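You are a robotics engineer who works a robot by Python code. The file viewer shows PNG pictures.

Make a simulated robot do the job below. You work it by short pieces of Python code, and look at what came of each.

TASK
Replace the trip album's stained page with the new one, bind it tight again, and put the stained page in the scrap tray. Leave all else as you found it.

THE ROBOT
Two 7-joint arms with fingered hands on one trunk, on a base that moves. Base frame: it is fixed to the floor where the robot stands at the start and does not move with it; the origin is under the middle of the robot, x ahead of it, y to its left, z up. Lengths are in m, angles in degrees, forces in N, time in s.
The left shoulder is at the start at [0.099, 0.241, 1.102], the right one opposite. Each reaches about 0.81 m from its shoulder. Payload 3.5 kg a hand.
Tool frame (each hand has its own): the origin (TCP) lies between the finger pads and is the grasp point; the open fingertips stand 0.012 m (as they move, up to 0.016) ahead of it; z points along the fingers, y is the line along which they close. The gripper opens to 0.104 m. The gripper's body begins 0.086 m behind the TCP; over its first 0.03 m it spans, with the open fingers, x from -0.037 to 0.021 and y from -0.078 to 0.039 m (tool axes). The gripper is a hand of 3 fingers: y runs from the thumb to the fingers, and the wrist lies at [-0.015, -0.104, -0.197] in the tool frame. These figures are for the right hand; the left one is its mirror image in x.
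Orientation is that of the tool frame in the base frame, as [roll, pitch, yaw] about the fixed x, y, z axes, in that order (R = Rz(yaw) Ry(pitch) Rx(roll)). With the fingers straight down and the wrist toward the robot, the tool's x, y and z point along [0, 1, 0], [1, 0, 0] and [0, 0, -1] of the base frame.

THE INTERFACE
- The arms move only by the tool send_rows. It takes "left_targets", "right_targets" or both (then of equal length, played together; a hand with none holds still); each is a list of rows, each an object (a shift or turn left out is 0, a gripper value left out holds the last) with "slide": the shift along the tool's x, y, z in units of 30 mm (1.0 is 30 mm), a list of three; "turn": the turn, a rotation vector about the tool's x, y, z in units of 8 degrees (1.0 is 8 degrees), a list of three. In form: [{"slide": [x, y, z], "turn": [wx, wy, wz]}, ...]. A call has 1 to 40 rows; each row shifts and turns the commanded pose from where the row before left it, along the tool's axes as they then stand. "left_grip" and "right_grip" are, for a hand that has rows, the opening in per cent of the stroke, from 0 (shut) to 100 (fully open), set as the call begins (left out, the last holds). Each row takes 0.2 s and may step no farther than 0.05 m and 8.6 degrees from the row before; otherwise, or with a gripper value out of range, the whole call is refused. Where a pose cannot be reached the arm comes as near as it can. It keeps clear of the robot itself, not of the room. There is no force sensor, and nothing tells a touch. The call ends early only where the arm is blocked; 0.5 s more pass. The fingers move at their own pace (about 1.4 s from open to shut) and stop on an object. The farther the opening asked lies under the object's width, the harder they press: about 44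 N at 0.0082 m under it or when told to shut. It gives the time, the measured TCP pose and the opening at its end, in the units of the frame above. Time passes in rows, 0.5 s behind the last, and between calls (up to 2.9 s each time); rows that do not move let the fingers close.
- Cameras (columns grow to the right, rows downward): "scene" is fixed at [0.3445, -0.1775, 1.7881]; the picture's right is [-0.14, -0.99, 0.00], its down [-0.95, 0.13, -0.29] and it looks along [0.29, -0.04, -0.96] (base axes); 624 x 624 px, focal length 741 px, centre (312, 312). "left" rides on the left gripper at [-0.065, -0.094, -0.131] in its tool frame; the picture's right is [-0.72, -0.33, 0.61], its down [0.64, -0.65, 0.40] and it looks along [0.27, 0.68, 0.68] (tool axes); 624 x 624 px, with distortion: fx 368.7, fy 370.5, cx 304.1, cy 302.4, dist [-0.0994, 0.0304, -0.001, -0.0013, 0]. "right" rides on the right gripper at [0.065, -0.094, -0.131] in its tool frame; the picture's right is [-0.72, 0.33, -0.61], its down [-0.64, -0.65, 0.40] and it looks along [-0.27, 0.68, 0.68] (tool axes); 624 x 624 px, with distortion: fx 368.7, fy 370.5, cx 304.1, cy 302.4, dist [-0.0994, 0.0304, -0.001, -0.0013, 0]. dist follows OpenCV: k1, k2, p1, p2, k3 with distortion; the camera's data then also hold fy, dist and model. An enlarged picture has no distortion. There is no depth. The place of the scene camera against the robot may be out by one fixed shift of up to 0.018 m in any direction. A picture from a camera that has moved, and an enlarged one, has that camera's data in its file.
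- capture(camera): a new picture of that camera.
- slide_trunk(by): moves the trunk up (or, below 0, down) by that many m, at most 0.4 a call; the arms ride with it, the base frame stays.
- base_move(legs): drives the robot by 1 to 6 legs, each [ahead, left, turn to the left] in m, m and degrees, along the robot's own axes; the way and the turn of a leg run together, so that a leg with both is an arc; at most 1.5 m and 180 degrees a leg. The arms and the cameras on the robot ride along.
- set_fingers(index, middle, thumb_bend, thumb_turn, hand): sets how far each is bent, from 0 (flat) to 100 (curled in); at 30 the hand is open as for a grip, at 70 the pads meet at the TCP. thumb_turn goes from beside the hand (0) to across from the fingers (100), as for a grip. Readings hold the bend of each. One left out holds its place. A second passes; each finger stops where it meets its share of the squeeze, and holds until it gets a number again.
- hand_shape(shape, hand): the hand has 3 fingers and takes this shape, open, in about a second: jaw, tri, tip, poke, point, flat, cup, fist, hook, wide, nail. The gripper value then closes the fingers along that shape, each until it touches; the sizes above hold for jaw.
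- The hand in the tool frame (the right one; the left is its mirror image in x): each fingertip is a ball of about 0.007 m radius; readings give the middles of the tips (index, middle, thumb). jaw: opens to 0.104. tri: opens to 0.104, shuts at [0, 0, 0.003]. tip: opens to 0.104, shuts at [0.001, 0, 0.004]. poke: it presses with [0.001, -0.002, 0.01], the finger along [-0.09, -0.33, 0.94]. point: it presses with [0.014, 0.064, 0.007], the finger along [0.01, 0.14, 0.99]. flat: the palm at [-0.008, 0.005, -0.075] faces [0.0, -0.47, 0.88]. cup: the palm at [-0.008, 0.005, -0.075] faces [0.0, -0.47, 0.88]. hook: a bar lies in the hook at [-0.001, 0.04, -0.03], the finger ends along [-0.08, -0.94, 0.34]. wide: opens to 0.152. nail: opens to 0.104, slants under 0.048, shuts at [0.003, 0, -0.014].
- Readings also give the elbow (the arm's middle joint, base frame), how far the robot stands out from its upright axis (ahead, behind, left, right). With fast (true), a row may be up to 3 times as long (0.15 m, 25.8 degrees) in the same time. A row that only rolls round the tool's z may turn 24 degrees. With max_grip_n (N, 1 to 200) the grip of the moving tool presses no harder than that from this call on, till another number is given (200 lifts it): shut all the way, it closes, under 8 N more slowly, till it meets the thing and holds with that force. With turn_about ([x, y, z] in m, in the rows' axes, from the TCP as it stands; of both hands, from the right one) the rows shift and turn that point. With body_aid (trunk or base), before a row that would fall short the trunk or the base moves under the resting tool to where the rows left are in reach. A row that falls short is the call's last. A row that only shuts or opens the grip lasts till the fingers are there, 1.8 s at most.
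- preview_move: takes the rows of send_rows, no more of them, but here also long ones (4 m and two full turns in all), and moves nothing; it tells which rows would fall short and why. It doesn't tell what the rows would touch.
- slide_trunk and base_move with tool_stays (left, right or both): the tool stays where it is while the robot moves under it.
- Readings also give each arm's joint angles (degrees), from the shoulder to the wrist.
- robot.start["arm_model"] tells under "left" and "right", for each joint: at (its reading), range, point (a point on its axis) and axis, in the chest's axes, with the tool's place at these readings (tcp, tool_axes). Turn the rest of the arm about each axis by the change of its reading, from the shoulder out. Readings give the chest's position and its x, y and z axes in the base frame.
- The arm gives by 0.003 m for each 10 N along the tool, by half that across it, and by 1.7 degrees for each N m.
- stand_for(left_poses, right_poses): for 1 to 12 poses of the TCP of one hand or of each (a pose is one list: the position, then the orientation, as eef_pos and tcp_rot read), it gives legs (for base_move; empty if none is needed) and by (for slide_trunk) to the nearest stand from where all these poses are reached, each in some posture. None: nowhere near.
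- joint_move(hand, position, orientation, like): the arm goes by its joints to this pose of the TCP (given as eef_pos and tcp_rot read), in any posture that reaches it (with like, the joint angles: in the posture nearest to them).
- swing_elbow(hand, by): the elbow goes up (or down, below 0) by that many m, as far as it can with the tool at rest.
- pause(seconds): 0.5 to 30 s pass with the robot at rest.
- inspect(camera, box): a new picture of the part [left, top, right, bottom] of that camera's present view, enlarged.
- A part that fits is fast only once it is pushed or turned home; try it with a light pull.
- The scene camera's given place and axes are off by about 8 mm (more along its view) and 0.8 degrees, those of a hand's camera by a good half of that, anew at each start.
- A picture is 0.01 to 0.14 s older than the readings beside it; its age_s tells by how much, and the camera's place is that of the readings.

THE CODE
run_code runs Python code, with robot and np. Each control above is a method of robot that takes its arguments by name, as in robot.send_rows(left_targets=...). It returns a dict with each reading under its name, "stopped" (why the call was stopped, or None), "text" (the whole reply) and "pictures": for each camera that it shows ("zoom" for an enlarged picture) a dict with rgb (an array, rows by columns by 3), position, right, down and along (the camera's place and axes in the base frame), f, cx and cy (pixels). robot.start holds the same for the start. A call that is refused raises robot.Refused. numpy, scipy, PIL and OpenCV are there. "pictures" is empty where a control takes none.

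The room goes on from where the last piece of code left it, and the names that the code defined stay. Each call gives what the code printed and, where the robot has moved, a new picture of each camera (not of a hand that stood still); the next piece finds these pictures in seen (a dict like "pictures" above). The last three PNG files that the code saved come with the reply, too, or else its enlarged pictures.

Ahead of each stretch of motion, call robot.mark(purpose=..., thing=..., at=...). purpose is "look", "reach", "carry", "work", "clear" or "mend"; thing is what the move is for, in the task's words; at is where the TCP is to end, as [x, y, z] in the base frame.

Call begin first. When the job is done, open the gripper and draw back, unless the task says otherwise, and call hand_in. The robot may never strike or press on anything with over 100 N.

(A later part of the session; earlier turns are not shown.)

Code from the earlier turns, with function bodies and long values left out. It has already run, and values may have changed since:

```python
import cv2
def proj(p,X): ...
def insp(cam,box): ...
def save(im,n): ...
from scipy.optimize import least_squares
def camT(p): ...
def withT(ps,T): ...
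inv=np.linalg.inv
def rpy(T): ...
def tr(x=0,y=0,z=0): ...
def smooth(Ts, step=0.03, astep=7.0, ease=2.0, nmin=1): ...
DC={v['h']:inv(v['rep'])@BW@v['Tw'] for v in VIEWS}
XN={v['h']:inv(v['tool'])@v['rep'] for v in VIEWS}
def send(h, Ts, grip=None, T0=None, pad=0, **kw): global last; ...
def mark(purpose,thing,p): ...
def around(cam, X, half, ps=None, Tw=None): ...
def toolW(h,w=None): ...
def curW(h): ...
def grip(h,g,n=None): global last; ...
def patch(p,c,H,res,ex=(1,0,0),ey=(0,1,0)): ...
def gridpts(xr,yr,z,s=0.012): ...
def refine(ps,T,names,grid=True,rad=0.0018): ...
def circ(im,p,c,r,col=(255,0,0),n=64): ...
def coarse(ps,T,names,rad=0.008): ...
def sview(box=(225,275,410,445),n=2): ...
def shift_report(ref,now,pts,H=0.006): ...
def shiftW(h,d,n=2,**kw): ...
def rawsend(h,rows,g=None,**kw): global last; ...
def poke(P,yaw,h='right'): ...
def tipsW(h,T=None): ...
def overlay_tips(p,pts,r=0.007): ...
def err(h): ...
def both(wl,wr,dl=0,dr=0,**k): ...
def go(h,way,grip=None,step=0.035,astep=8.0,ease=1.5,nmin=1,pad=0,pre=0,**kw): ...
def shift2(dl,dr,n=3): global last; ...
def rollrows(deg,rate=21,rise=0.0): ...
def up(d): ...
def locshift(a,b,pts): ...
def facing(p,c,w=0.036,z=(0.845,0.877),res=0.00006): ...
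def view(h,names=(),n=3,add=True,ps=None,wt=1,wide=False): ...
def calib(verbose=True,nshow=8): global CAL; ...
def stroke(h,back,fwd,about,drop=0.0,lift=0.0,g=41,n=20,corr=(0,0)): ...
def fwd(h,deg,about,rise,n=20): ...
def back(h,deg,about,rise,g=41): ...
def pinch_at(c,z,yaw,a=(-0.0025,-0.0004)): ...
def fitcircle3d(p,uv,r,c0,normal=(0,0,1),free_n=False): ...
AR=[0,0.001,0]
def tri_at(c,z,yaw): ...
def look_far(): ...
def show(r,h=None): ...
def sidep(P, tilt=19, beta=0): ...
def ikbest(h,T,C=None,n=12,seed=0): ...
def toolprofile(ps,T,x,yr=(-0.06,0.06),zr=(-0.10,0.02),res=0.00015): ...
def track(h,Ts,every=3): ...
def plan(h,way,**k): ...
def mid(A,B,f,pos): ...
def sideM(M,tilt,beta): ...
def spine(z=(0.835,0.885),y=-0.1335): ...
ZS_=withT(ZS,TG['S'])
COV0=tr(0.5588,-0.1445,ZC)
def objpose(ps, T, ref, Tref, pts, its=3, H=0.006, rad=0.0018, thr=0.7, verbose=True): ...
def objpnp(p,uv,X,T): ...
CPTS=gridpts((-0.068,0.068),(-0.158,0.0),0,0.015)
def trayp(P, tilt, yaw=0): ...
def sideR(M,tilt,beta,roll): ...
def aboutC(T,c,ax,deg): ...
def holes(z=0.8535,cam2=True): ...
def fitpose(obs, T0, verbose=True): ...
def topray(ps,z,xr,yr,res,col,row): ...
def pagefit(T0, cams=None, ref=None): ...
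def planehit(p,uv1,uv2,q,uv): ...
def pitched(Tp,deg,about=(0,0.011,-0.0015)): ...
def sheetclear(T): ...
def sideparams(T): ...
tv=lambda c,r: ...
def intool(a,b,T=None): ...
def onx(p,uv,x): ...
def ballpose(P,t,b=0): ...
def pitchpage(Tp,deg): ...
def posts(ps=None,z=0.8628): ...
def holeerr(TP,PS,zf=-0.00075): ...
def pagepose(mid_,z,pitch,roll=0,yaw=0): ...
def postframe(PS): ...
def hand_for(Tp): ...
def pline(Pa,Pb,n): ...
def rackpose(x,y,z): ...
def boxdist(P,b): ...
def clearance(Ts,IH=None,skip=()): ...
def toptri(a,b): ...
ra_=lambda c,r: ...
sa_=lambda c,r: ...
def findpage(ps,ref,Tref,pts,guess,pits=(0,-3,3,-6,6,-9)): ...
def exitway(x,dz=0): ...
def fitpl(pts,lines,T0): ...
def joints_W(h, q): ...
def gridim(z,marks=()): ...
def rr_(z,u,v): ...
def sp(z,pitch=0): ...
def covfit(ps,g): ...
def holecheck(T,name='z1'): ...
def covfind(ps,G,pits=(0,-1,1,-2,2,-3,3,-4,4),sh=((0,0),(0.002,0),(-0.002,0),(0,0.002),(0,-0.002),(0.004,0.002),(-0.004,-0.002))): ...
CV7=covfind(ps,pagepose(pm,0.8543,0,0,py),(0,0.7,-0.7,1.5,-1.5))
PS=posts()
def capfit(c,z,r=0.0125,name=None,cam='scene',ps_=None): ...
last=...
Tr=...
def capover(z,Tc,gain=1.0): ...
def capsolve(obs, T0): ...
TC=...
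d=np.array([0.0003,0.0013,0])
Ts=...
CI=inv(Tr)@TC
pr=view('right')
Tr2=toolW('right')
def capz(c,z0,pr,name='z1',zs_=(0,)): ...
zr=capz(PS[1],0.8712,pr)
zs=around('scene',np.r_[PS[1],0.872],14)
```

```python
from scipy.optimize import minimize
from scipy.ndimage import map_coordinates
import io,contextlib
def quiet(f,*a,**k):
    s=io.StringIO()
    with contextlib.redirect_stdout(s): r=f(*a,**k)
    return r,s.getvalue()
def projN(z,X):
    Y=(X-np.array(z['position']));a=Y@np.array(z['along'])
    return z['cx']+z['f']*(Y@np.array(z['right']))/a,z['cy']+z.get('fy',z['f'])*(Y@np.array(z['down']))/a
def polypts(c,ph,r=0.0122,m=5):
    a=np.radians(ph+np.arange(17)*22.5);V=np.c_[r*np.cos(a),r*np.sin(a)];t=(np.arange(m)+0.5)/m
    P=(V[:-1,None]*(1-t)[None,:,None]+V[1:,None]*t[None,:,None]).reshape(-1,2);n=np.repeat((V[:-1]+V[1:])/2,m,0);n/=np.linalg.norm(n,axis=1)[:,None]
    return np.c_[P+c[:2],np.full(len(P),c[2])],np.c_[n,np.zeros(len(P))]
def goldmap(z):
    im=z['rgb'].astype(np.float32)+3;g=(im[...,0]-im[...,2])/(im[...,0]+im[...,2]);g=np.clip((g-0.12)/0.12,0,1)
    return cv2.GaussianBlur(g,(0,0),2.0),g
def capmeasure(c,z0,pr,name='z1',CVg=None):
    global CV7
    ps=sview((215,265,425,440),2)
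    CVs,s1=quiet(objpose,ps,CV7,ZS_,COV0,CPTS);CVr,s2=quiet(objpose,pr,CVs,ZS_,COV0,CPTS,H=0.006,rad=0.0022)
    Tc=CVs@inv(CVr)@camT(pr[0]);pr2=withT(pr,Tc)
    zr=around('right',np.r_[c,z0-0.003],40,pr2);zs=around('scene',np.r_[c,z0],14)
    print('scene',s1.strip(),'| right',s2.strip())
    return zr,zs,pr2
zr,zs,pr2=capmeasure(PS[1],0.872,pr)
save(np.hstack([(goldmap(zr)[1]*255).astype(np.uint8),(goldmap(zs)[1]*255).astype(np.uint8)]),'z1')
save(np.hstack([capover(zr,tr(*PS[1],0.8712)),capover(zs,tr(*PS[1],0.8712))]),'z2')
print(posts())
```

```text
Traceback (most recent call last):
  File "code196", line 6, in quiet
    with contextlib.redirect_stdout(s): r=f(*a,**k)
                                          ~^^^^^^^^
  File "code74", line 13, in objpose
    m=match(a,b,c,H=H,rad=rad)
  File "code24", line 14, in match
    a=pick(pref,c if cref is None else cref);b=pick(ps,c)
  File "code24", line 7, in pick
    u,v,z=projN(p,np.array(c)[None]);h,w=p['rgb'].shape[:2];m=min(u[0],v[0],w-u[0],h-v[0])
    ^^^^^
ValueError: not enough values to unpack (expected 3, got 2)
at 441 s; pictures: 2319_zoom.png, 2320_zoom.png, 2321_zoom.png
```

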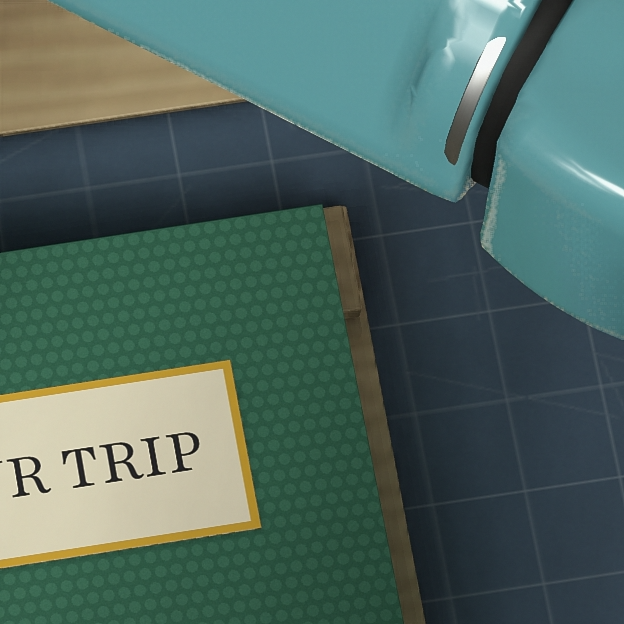

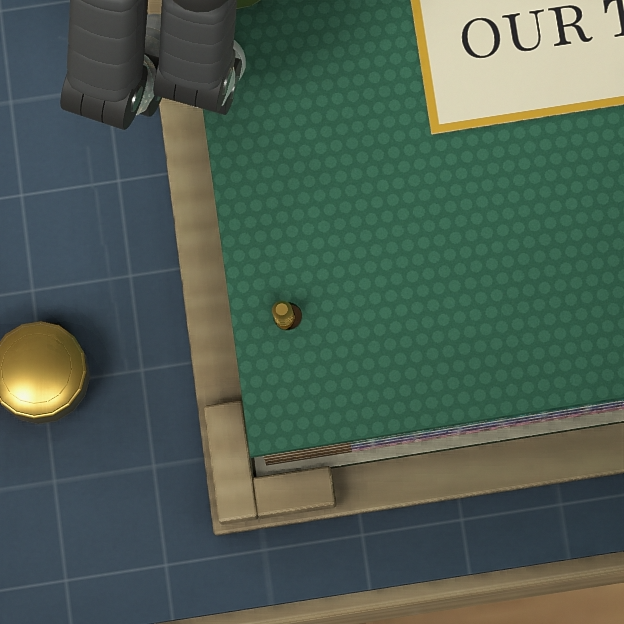

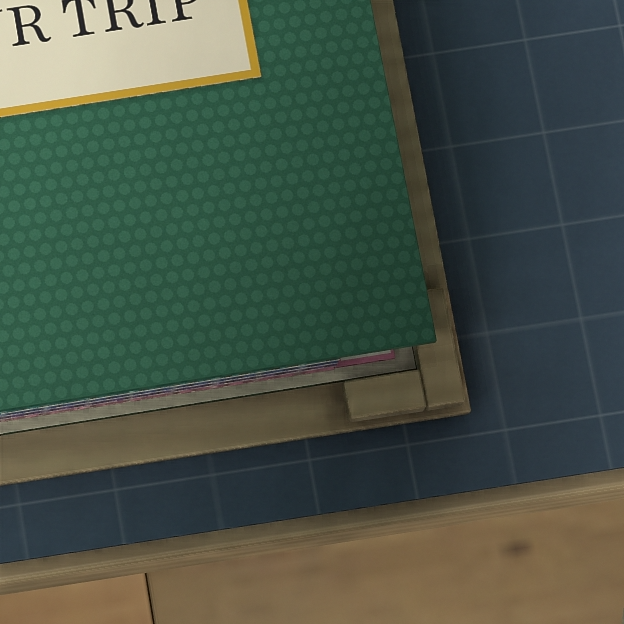

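```python
import linecache,ast
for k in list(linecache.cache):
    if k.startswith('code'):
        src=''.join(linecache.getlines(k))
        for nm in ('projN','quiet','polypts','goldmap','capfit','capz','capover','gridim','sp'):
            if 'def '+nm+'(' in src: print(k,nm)
cands=[k for k in linecache.cache if k.startswith('code') and 'def projN(' in ''.join(linecache.getlines(k))]
cands=sorted(cands,key=lambda k:int(k[4:]));src=''.join(linecache.getlines(cands[-2]))
node=[n for n in ast.parse(src).body if isinstance(n,ast.FunctionDef) and n.name=='projN'][-1]
code_=ast.get_source_segment(src,node);print(code_);exec(code_,globals())
```

```text
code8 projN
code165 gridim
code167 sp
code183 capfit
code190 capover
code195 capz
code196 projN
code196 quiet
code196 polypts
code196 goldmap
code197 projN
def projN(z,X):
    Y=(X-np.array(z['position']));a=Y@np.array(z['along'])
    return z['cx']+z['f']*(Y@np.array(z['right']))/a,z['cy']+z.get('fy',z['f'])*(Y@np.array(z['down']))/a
at 441 s; pictures: none, as the robot has not moved
```

```python
src=''.join(linecache.getlines('code8'))
node=[n for n in ast.parse(src).body if isinstance(n,ast.FunctionDef) and n.name=='projN'][-1]
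code_=ast.get_source_segment(src,node);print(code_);exec(code_,globals())
zr,zs,pr2=capmeasure(PS[1],0.872,pr)
save(np.hstack([(goldmap(zr)[1]*255).astype(np.uint8),(goldmap(zs)[1]*255).astype(np.uint8)]),'z1')
save(np.hstack([capover(zr,tr(*PS[1],0.8712)),capover(zs,tr(*PS[1],0.8712))]),'z2')
print(posts())
```

```text
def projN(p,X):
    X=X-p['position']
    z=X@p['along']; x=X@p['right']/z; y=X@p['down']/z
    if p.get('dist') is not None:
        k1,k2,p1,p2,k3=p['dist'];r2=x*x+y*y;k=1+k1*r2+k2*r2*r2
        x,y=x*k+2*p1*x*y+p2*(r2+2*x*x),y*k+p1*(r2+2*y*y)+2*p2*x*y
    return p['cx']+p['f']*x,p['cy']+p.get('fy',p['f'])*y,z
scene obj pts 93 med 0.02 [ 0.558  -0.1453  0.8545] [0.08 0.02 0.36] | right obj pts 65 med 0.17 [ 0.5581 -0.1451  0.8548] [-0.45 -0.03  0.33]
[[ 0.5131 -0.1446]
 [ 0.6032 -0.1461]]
at 441 s; pictures: z1.png, z2.png
```

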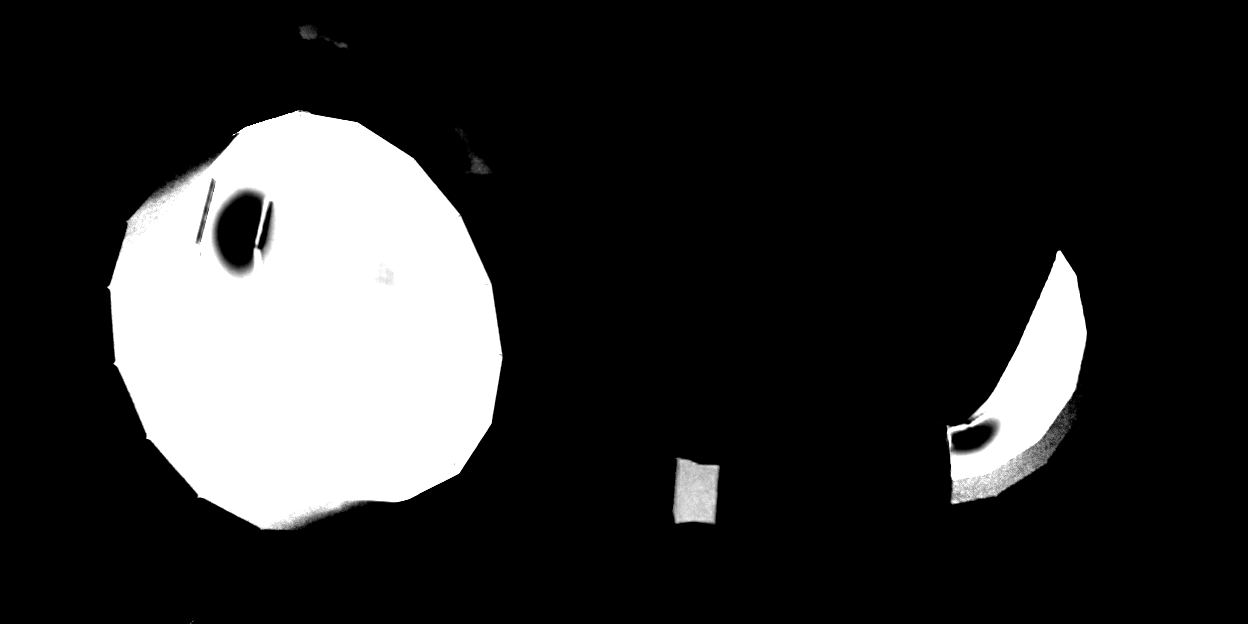

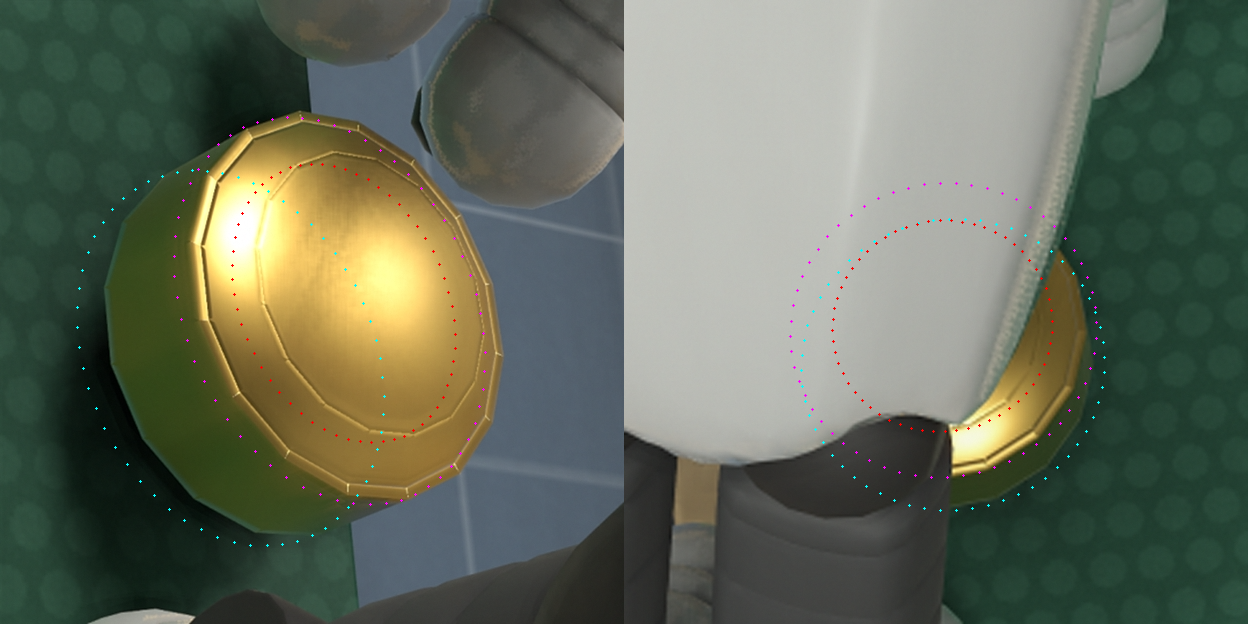

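```python
def capauto(zr,zs,c0,name='z1'):
    maps=[cv2.GaussianBlur(goldmap(z)[1],(0,0),1.0) for z in (zr,zs)]
    def model(v,z,top=True):
        P,N=polypts(np.r_[v[:2],v[2]+(0 if top else -0.0099)],v[3],0.0122 if top else 0.0120)
        vd=P-np.array(z['position']);vd/=np.linalg.norm(vd,axis=1)[:,None];f=(N*vd).sum(1)
        return P,N,f
    def run(v):
        for it,W_ in enumerate((40,20,10,8)):
            obs=[]
            for z,m in zip((zr,zs),maps):
              for top_ in (True,False):
                if z is zs and not top_: continue
                P,N,f=model(v,z,top_);sel=(f>0.12) if (top_ and z is zr) else ((f<-0.25) if not top_ else ((N[:,1]<-0.75)))
                u,w,_=projN(z,P);u2,w2,_=projN(z,P+N*0.0005)
                # image normal from the neighbours along the edge
                Tn=np.c_[-N[:,1],N[:,0],N[:,2]];u3,w3,_=projN(z,P+Tn*0.0005);t=np.c_[u3-u,w3-w];t/=np.linalg.norm(t,axis=1)[:,None];n=np.c_[t[:,1],-t[:,0]];n*=np.sign((n*np.c_[u2-u,w2-w]).sum(1))[:,None]
                s=np.arange(-W_,W_+0.01,0.5)
                for i in np.where(sel)[0]:
                    pr_=map_coordinates(m,[w[i]+s*n[i,1],u[i]+s*n[i,0]],order=1)
                    k=np.where((pr_[:-1]>=0.5)&(pr_[1:]<0.5))[0]
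                    if len(k) and pr_[-1]<0.2 and pr_[max(0,k[-1]-8)]>0.85:
                        k=k[-1];d=s[k]+0.5*(pr_[k]-0.5)/(pr_[k]-pr_[k+1]);obs.append((z,top_,i,np.array([u[i],w[i]])+d*n[i],n[i]))
            def f_(v):
                C={}
                r=[]
                for z,top_,i,q,n in obs:
                    key=(id(z),top_)
                    if key not in C: C[key]=np.array(projN(z,model(v,z,top_)[0])[:2]).T
                    r.append((C[key][i]-q)@n)
                return np.r_[r,(v[:3]-c0)*100]
            s_=least_squares(f_,v,x_scale=[1e-3]*3+[3],loss='soft_l1');v=s_.x
        return v,np.abs(s_.fun[:-3]).mean(),len(obs),sum(o[0] is zs for o in obs)
    best=min((run(np.r_[c0,ph]) for ph in (0,7.5,15)),key=lambda r:r[1]);v=best[0]
    print('cap',v[:3].round(5),'phase %.1f'%(v[3]%22.5),'res %.2f px'%best[1],best[2:])
    ims=[]
    for z in (zr,zs):
        im=z['rgb'].copy()
        for top_ in (True,False):
            u,w,_=projN(z,model(v,z,top_)[0])
            for a,b in zip(u,w): cv2.circle(im,(int(round(a)),int(round(b))),1,(255,0,255) if top_ else (0,255,255),-1)
        ims.append(im)
    save(np.hstack(ims),name);return v
vF=capauto(zr,zs,np.r_[PS[1]+[0,0.0007],0.872])
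```

```text
cap [ 0.6034 -0.1445  0.8727] phase 10.9 res 1.95 px (73, 13)
at 441 s; pictures: z1.png
```

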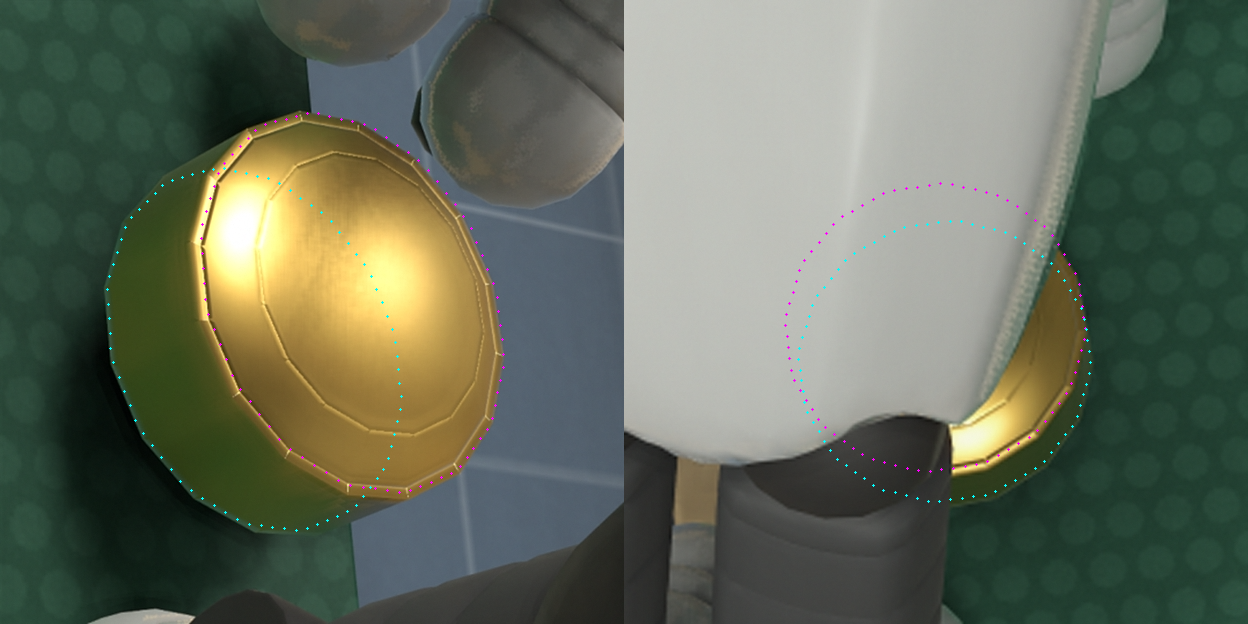

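```python
def stroke(deg=200,n=20,down_=0.0009,up_=0.00045):
    fwd('right',-deg,AR,-down_,n)
    if last['stopped']: return False
    back('right',deg,AR,up_)
    return not last['stopped']
def capnow(v,name='z1'):
    global pr,zr,zs
    pr,s=quiet(view,'right')
    (zr,zs,pr2),s=quiet(capmeasure,v[:2],v[2],pr);print(s.strip())
    return capauto(zr,zs,v[:3],name)
mark('work','far screw cap',tri_at(PS[1],0.871,40))
stroke();vF=capnow(vF)
```

```text
right W [ 0.605  -0.1435  0.8706] [ 179.55    0.12 -119.7 ] w 0.0195 tri [64.0, 64.0, 63.0, 100.0] q [98.4, 25.3, -92.1, 77.3, 123.9, -91.5, -99.9] 
   tips [[0.0085, 0.0162, 0.0031], [-0.0094, 0.0147, 0.0041], [-0.0002, -0.0158, 0.002]]
t 442.5 stopped None chest [0.2146, -0.0399, 1.1073]
right W [ 0.6024 -0.1457  0.8697] [-179.44    0.2    40.25] w 0.0179 tri [64.0, 65.0, 63.0, 100.0] q [106.9, 18.2, -103.7, 114.2, 67.7, -107.1, 143.8] 
   tips [[0.0073, 0.0153, 0.0031], [-0.0093, 0.0139, 0.0042], [-0.0016, -0.0156, 0.0018]]
t 445.3 stopped None chest [0.2124, -0.0395, 1.1091]
right W [ 0.6048 -0.1446  0.8702] [ 179.4     0.25 -119.86] w 0.0429 tri [53.0, 53.0, 52.0, 100.0] q [99.7, 25.3, -94.7, 77.2, 125.8, -90.1, -101.1] 
   tips [[0.0099, 0.0295, 0.0044], [-0.0085, 0.0289, 0.0043], [0.0002, -0.0299, 0.0019]]
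t 449.4 stopped None chest [0.2144, -0.0396, 1.1092]
scene obj pts 93 med 0.02 [ 0.5582 -0.1452  0.8546] [0.08 0.03 0.41] | right obj pts 63 med 0.18 [ 0.5583 -0.145   0.8549] [-0.46 -0.04  0.38]
cap [ 0.6035 -0.1444  0.8722] phase 17.3 res 1.92 px (73, 13)
at 449 s; pictures: scene, z1.png
```

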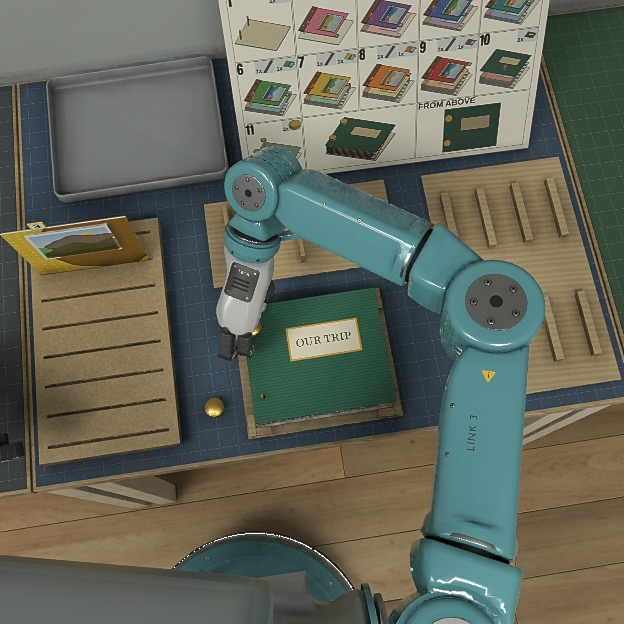

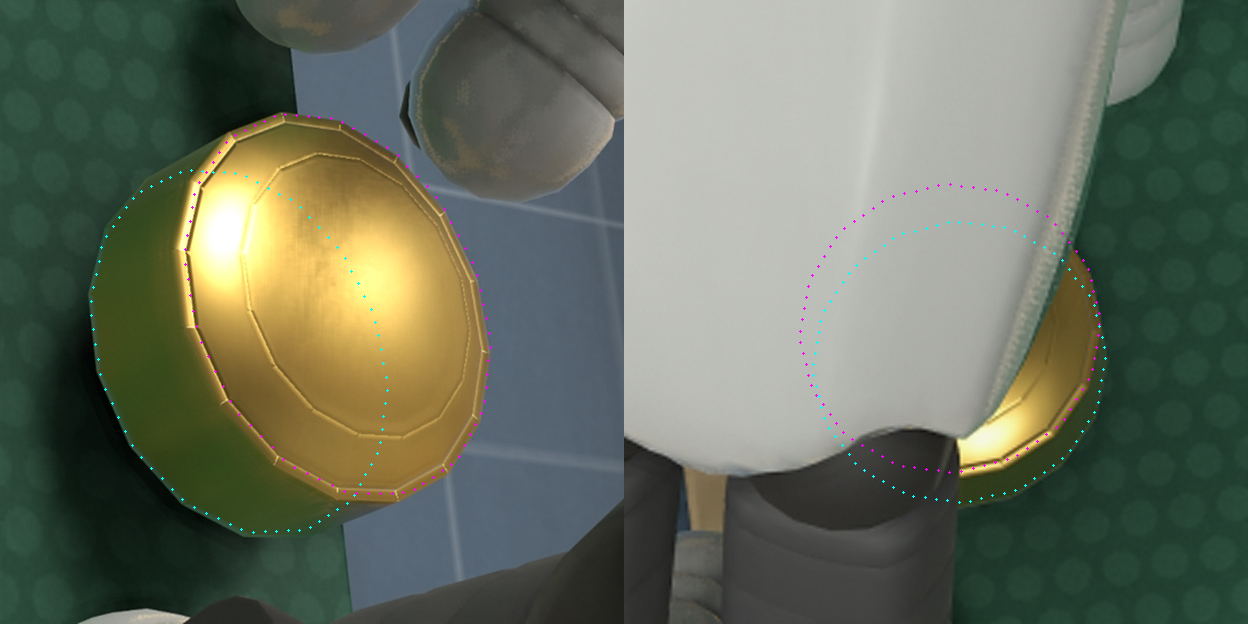

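```python
QUIET=True
for k in range(4):
    z0=vF[2]
    if not stroke(): break
    vF=capnow(vF);print('z %.2f mm  dz %.2f  hand'%(vF[2]*1e3,(vF[2]-z0)*1e3),curW('right')[:3,3],last['right_joint angles'])
    if z0-vF[2]<0.0002: break
```

```text
scene obj pts 93 med 0.02 [ 0.5592 -0.1448  0.8545] [0.07 0.02 0.12] | right obj pts 64 med 0.19 [ 0.5593 -0.1446  0.8549] [-0.46 -0.04  0.09]
cap [ 0.6045 -0.1442  0.8718] phase 21.7 res 2.17 px (71, 11)
z 871.75 mm  dz -0.43  hand [ 0.6048 -0.1438  0.8668] [102.2, 24.9, -99.3, 77.2, 128.8, -87.8, -102.8]
scene obj pts 93 med 0.02 [ 0.558  -0.1455  0.8545] [0.07 0.03 0.47] | right obj pts 65 med 0.18 [ 0.5581 -0.1454  0.8548] [-0.44 -0.03  0.44]
cap [ 0.6034 -0.1449  0.8713] phase 2.7 res 2.19 px (81, 13)
z 871.27 mm  dz -0.48  hand [ 0.6043 -0.1447  0.8676] [103.3, 24.8, -100.9, 77.1, 130.2, -87.2, -103.5]
scene obj pts 93 med 0.02 [ 0.5595 -0.1454  0.8546] [-0.    0.04  0.13] | right obj pts 64 med 0.18 [ 0.5596 -0.1453  0.855 ] [-0.52 -0.02  0.11]
cap [ 0.6043 -0.145   0.8709] phase 5.7 res 2.16 px (72, 12)
z 870.89 mm  dz -0.38  hand [ 0.6038 -0.1444  0.8672] [101.9, 24.9, -99.1, 77.1, 128.5, -87.8, -102.8]
scene obj pts 72 med 0.02 [ 0.556  -0.1464  0.854 ] [-0.44  0.14  0.25] | right obj pts 47 med 0.07 [ 0.556  -0.1462  0.8546] [-0.88  0.07  0.25]
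cap [ 0.6046 -0.1442  0.8701] phase 19.2 res 2.08 px (72, 12)
z 870.06 mm  dz -0.83  hand [ 0.6037 -0.1441  0.8671] [102.8, 24.9, -100.0, 77.5, 129.2, -87.3, -102.6]
at 487 s; pictures: scene, z1.png
```

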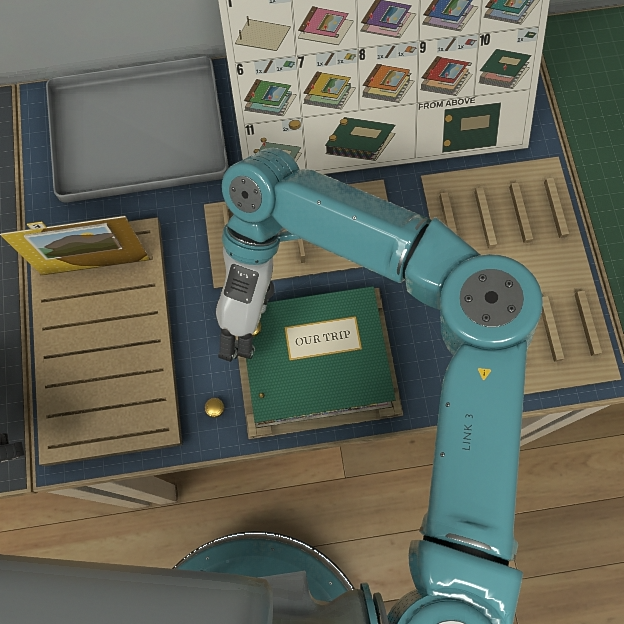

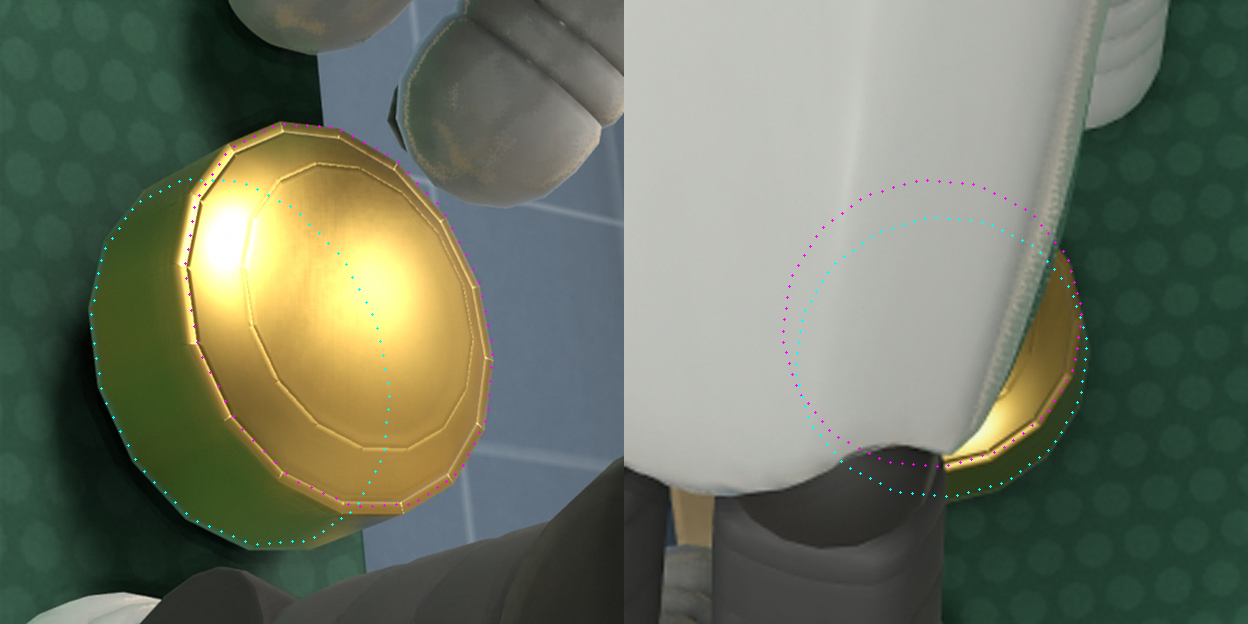

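```python
def capmeasure(c,z0,pr,name='z1',CVg=None):
    global CV7
    ps=sview((215,265,425,440),2)
    T,s1=quiet(covfind,ps,CV7,(0,));CVs=T if T is not None else CV7;CV7=CVs
    CVr,s2=quiet(objpose,pr,CVs,ZS_,COV0,CPTS,H=0.006,rad=0.0022)
    Tc=CVs@inv(CVr)@camT(pr[0]);pr2=withT(pr,Tc)
    zr=around('right',np.r_[c,z0-0.003],40,pr2);zs=around('scene',np.r_[c,z0],14)
    print('scene',s1.strip(),'| right',s2.strip())
    global TOOLC;TOOLC=Tc@inv(XN['right']@DC['right'])
    return zr,zs,pr2
vF=capnow(vF);print(TOOLC[:3,3],rpy(TOOLC),curW('right')[:3,3]);print(tipsW('right',TOOLC))
print(posts()[0])
save(around('scene',[0.558,-0.22,0.85],110)['rgb'],'z2')
save(around('right',TOOLC[:3,3],110,pr)['rgb'],'z3')
```

```text
scene obj pts 93 med 0.02 [ 0.56   -0.1443  0.8541] [-0.41  0.09  0.26] | right obj pts 63 med 0.17 [ 0.5601 -0.1442  0.8546] [-0.89  0.02  0.24]
cap [ 0.6045 -0.1442  0.8702] phase 19.2 res 2.05 px (71, 12)
[ 0.6042 -0.1434  0.8668] [ 179.4769    0.2471 -119.9019] [ 0.6037 -0.1441  0.8671]
[[ 0.5755 -0.137   0.864 ]
 [ 0.584  -0.1211  0.8632]
 [ 0.6295 -0.1576  0.8637]]
[ 0.5143 -0.1439]
at 487 s; pictures: z1.png, z2.png, z3.png
```

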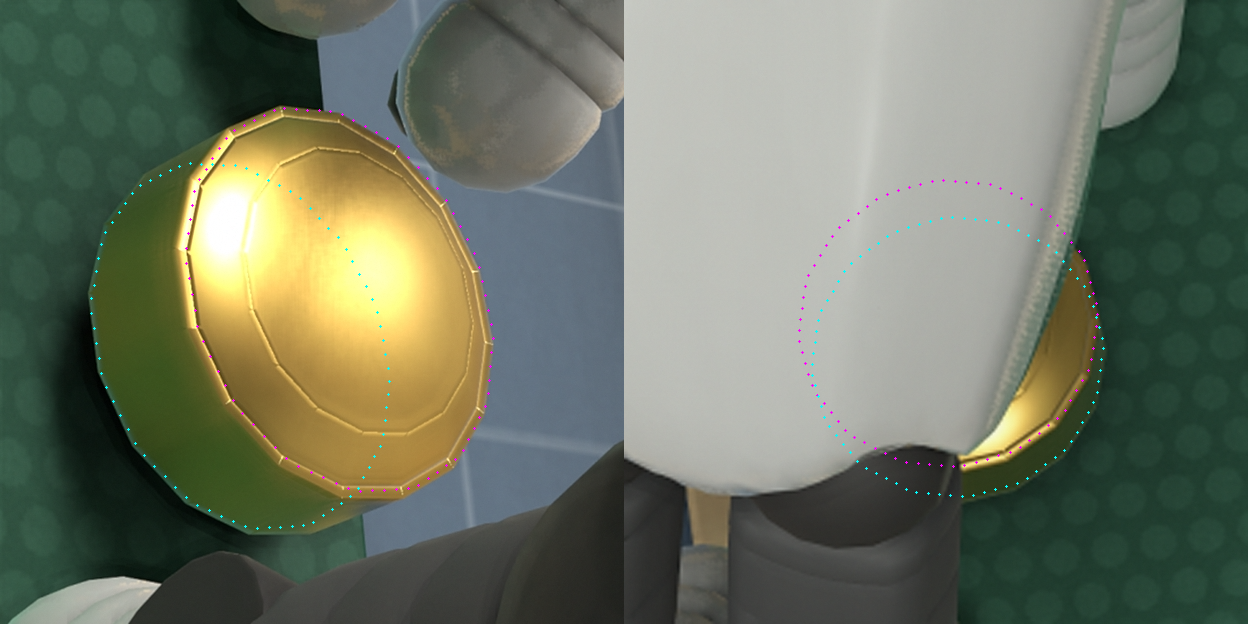

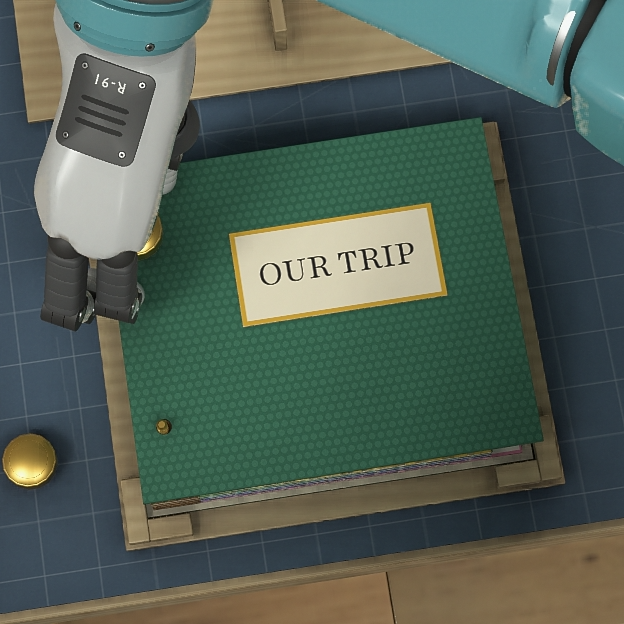

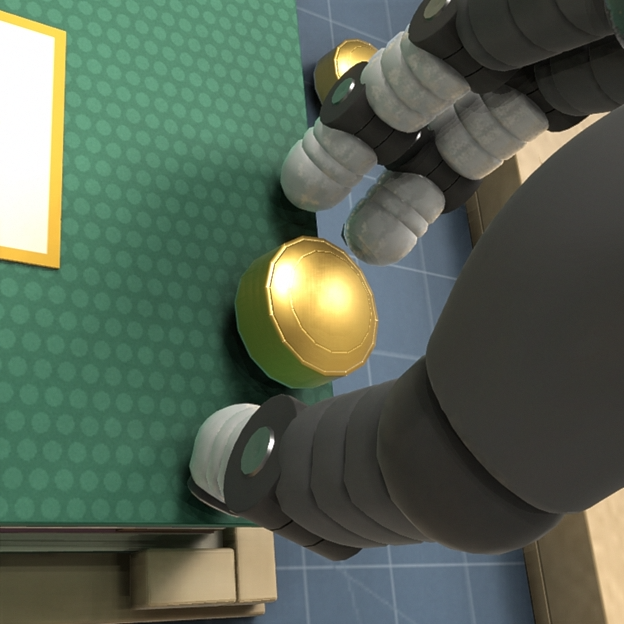

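```python
def stroke(zrim,c,deg=200,n=20,pitch=0.0008):
    # zrim: height of the cap's rim before the stroke
    dz=deg/360*pitch
    fwd('right',-deg,AR,-(dz+0.0002),n)
    if last['stopped']: return False
    T=curW('right');P=(T@np.r_[AR,1])[:3];e=np.r_[c,zrim-dz+0.0003]-P
    e[:2]=np.clip(e[:2]*0.5,-0.001,0.001);e[2]=np.clip(e[2],-0.001,0.003)
    global ENDF;ENDF=dict(T=T,tips=last['right_fingertips'],pic=insp('right',[255,295,355,395]),w=last['right_width'])
    r0={'slide':[float(v) for v in T[:3,:3].T@np.r_[e[:2],0]/0.03],'turn':[0,0,0]}
    rawsend('right',[r0]+rollrows(deg,rise=e[2]),41,turn_about=AR)
    return not last['stopped']
mark('mend','far screw cap',tri_at(PS[1],0.8703,240))
rawsend('right',[up(0.0032)])
mark('work','far screw cap',tri_at(PS[1],0.870,40))
for k in range(2):
    z0=vF[2]
    if not stroke(max(z0,0.8695),[0.604,-0.1447]): break
    vF=capnow(vF);print('z %.2f mm  dz %.2f  hand'%(vF[2]*1e3,(vF[2]-z0)*1e3),TOOLC[:3,3],rpy(ENDF['T']),last['right_joint angles'])
    if z0-vF[2]<0.0001 and k>0: break
```

```text
scene obj pts 93 med 0.02 [ 0.5588 -0.1451  0.8542] [-0.01  0.02  0.62] | right obj pts 63 med 0.26 [ 0.5589 -0.1449  0.8549] [-0.49 -0.07  0.59]
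cap [ 0.6035 -0.1445  0.8697] phase 7.8 res 2.30 px (82, 12)
z 869.71 mm  dz -0.52  hand [ 0.603  -0.1451  0.8702] [179.8835  -0.3053  40.0735] [102.5, 25.2, -98.7, 77.7, 128.7, -88.5, -101.9]
scene obj pts 93 med 0.02 [ 0.5578 -0.1459  0.8545] [0.06 0.02 0.07] | right obj pts 64 med 0.20 [ 0.5579 -0.1457  0.8548] [-0.45 -0.05  0.04]
cap [ 0.6034 -0.1454  0.8699] phase 5.2 res 2.41 px (81, 11)
z 869.87 mm  dz 0.16  hand [ 0.6019 -0.1463  0.8689] [179.951   -1.2007  40.5022] [103.0, 25.2, -100.0, 77.9, 129.4, -87.7, -102.5]
at 503 s; pictures: scene, z1.png
```

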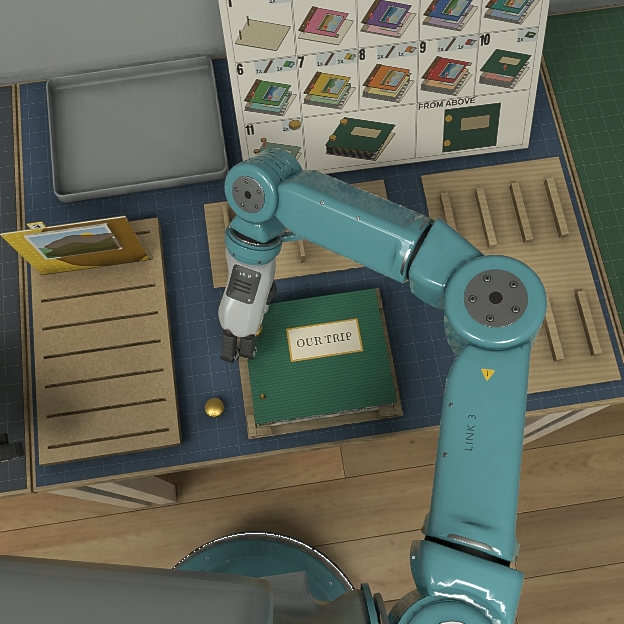

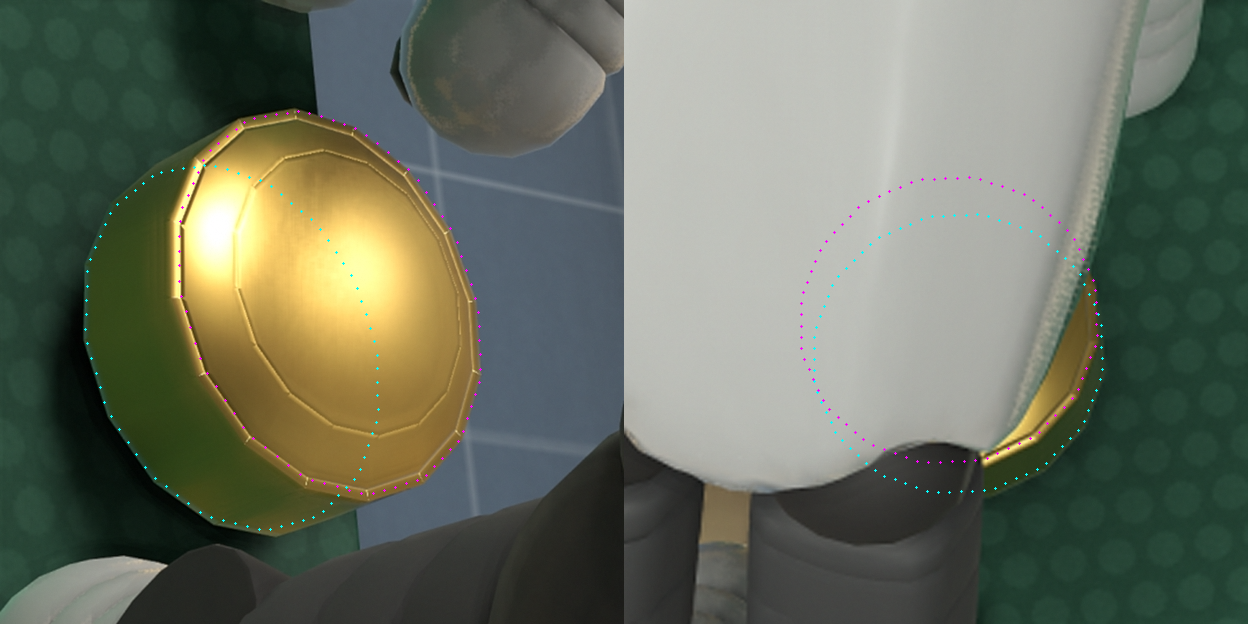

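```python
ks=sorted([k for k in linecache.cache if k.startswith('code')],key=lambda k:int(k[4:]))
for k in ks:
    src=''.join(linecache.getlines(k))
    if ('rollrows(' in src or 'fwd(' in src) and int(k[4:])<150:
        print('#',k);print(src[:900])
save(ENDF['pic']['rgb'],'z1');print(ENDF['tips'],ENDF['w'])
```

```text
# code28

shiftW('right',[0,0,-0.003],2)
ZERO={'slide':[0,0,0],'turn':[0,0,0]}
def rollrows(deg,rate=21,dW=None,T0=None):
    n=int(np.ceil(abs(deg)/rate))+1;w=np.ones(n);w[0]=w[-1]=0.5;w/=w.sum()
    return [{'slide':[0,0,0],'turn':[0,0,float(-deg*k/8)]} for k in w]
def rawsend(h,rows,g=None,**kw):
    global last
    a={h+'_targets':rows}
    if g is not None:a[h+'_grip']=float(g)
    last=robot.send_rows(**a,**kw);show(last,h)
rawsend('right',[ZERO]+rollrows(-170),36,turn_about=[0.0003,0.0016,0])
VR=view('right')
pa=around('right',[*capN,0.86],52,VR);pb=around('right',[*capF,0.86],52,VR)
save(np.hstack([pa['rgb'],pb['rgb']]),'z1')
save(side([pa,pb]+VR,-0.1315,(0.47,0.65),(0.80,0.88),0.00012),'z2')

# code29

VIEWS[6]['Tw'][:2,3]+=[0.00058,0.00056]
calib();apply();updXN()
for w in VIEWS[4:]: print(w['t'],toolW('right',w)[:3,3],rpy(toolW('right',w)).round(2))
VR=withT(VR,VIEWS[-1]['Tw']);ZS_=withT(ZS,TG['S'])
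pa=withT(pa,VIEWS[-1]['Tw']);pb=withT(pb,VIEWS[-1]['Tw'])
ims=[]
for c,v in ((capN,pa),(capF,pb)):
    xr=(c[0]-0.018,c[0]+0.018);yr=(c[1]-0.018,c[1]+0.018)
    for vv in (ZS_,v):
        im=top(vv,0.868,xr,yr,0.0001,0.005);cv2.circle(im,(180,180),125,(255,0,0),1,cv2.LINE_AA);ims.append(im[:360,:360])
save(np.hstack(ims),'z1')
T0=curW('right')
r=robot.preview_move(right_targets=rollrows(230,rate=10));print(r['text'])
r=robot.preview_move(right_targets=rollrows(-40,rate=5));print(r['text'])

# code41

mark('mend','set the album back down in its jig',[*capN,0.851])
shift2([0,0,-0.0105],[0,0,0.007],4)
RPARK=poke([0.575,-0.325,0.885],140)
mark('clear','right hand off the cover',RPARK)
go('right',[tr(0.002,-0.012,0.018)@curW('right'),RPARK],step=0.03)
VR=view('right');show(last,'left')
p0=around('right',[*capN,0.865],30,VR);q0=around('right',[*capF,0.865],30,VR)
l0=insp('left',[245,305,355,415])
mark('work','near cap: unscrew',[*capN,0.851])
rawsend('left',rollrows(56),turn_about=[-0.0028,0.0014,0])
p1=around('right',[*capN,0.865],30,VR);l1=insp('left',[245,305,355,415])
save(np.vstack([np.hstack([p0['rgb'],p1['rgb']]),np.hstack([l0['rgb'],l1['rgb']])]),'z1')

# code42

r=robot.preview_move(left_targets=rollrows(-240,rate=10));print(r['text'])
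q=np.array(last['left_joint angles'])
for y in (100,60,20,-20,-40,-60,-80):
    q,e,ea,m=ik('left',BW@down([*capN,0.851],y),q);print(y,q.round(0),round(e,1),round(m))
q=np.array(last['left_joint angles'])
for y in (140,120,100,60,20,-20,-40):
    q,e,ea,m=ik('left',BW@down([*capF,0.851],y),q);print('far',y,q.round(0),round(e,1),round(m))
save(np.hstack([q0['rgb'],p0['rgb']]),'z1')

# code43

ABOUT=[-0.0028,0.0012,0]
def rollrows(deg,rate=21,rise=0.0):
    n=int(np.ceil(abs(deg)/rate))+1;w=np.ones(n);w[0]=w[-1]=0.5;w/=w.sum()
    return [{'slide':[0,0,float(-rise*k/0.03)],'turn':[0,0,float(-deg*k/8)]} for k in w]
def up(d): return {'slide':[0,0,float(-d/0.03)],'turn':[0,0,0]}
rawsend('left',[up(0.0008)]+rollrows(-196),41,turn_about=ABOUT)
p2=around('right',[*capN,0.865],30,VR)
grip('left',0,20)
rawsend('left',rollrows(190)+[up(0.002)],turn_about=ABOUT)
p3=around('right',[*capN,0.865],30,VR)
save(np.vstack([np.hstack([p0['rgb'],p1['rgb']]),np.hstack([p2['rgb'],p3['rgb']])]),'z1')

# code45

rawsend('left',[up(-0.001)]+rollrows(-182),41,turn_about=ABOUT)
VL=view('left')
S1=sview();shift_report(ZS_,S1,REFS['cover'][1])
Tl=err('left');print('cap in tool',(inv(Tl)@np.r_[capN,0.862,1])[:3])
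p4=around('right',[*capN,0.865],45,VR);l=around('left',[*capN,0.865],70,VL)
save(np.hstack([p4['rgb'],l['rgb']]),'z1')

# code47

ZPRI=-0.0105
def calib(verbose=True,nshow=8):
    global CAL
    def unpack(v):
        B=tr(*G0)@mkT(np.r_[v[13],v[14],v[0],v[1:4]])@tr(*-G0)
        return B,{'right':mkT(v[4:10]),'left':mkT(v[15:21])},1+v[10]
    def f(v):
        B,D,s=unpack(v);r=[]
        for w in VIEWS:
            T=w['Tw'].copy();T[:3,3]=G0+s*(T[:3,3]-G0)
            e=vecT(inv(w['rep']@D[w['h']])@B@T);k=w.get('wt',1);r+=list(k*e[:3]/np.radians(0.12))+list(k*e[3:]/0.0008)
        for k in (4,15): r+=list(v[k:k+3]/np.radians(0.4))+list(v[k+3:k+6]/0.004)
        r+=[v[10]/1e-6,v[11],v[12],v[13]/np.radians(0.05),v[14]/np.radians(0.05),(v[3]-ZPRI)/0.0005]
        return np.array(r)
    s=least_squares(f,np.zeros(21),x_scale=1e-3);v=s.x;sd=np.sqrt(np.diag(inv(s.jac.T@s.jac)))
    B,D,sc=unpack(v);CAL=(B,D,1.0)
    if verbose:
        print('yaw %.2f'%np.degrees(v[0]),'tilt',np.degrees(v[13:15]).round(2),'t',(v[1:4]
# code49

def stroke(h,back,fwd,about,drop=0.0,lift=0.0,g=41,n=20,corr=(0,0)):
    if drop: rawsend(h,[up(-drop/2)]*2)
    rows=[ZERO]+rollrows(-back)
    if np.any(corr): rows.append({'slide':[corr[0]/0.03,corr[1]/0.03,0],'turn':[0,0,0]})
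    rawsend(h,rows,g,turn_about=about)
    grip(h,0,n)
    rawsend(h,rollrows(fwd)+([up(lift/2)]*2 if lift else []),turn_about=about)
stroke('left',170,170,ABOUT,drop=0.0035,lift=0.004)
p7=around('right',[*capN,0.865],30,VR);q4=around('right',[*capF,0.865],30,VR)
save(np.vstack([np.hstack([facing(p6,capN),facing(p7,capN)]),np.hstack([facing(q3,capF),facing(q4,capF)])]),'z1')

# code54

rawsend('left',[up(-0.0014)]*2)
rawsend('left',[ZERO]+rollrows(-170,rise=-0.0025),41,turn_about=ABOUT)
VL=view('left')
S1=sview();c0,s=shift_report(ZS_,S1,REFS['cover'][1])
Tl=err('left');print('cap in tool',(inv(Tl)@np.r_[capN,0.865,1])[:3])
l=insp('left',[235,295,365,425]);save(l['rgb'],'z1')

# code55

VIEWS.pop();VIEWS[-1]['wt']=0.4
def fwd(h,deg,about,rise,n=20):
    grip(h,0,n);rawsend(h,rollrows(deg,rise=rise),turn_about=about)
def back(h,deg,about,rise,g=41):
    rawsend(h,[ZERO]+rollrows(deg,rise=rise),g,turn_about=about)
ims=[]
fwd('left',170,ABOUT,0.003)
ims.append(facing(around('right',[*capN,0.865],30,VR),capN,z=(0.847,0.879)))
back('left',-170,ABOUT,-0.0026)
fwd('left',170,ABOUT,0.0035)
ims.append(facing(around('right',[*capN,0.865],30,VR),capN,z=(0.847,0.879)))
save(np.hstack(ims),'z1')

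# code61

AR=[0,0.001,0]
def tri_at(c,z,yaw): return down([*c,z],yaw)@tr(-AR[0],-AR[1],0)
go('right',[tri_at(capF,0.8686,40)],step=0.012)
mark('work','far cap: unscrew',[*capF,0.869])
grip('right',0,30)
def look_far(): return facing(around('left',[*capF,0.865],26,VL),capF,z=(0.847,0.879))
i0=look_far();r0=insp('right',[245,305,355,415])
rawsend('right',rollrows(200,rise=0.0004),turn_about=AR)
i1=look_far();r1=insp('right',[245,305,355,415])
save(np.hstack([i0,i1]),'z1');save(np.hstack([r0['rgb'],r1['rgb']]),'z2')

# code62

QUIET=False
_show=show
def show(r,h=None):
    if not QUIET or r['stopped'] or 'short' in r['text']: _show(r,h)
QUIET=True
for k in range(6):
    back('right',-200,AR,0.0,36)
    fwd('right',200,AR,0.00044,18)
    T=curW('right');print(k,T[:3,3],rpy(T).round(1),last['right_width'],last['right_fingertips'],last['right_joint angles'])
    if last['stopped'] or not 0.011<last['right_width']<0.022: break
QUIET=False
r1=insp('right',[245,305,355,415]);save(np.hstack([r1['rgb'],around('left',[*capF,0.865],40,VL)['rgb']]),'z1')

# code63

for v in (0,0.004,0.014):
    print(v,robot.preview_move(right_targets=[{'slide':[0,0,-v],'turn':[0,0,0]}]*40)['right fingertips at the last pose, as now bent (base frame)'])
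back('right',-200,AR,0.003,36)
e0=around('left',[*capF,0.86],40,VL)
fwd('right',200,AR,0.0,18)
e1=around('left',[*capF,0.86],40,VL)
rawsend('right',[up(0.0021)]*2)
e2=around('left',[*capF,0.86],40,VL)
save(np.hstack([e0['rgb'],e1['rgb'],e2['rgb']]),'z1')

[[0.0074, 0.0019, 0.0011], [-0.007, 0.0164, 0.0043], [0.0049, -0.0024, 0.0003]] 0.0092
at 503 s; pictures: z1.png
```

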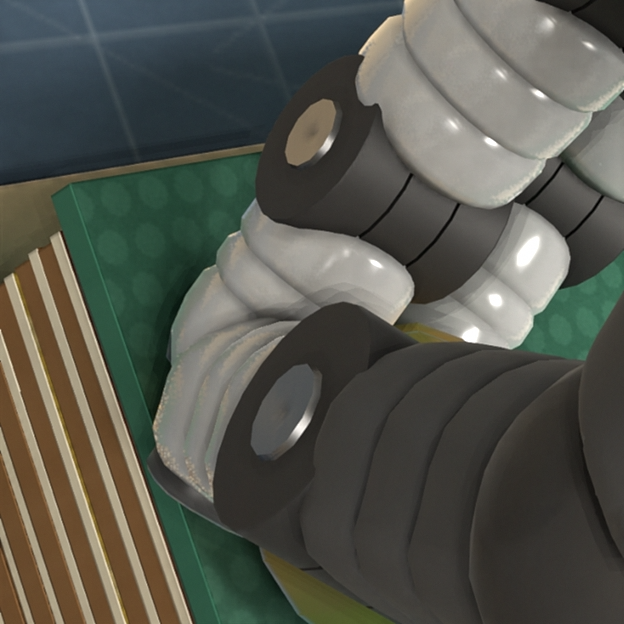

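```python
QUIET=False
def phasepic(): return insp('right',[262,320,342,400])['rgb']
mark('work','far screw cap',tri_at(vF[:2],0.869,205))
send('right',smooth([TOOLC,tri_at(vF[:2],0.8692,240)],0.002,2,0),T0=TOOLC)
grip('right',0,32);a0=phasepic()
rawsend('right',rollrows(-35,rate=7),turn_about=AR);a1=phasepic()
pr,s=quiet(view,'right');(zr,zs,pr2),s=quiet(capmeasure,vF[:2],vF[2],pr);print(s)
save(np.hstack([a0,a1]),'z2')
im=zr['rgb'].copy();P,N=polypts(vF[:3],vF[3],m=1)
for a in np.radians(vF[3]+np.arange(16)*22.5):
    u,w=proj(zr,vF[:3]+0.0122*np.r_[np.cos(a),np.sin(a),0]);cv2.circle(im,(int(u),int(w)),3,(255,0,255),1)
save(im,'z1')
```

```text
right W [ 0.6045 -0.1451  0.8692] [-179.76    0.14 -119.74] w 0.0443 tri [54.0, 54.0, 53.0, 100.0] q [103.2, 25.1, -100.0, 78.0, 128.8, -87.3, -102.4] 
   tips [[0.0093, 0.0282, 0.0037], [-0.0094, 0.0291, 0.0032], [-0.0003, -0.0289, 0.0033]]
t 503.5 stopped None chest [0.2149, -0.0404, 1.1063]
right W [ 0.6045 -0.145   0.8689] [-179.76    0.11 -119.88] w 0.0131 tri [64.0, 65.0, 64.0, 100.0] q [103.2, 25.1, -100.0, 78.0, 128.8, -87.2, -102.3] 
   tips [[0.0099, 0.0135, 0.0045], [-0.0089, 0.0138, 0.003], [0.0006, -0.0154, 0.0029]]
t 505.5 stopped None chest [0.2151, -0.0404, 1.1063]
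right W [ 0.604  -0.1484  0.8675] [-179.73   -0.24 -154.43] w 0.0111 tri [67.0, 65.0, 64.0, 100.0] q [104.4, 37.3, -101.5, 92.9, 126.3, -64.7, -72.2] 
   tips [[0.011, 0.0117, 0.0038], [-0.0139, 0.0143, 0.0028], [-0.0084, -0.0113, 0.0008]]
t 507.2 stopped None chest [0.2149, -0.0407, 1.1067]
scene obj pts 92 med 0.02 [ 0.5589 -0.1449  0.8546] [ 0.09  0.03 -0.12] | right obj pts 49 med 0.28 [ 0.559  -0.1449  0.8543] [-0.16 -0.06 -0.16]
at 507 s; pictures: scene, right, z2.png, z1.png
```

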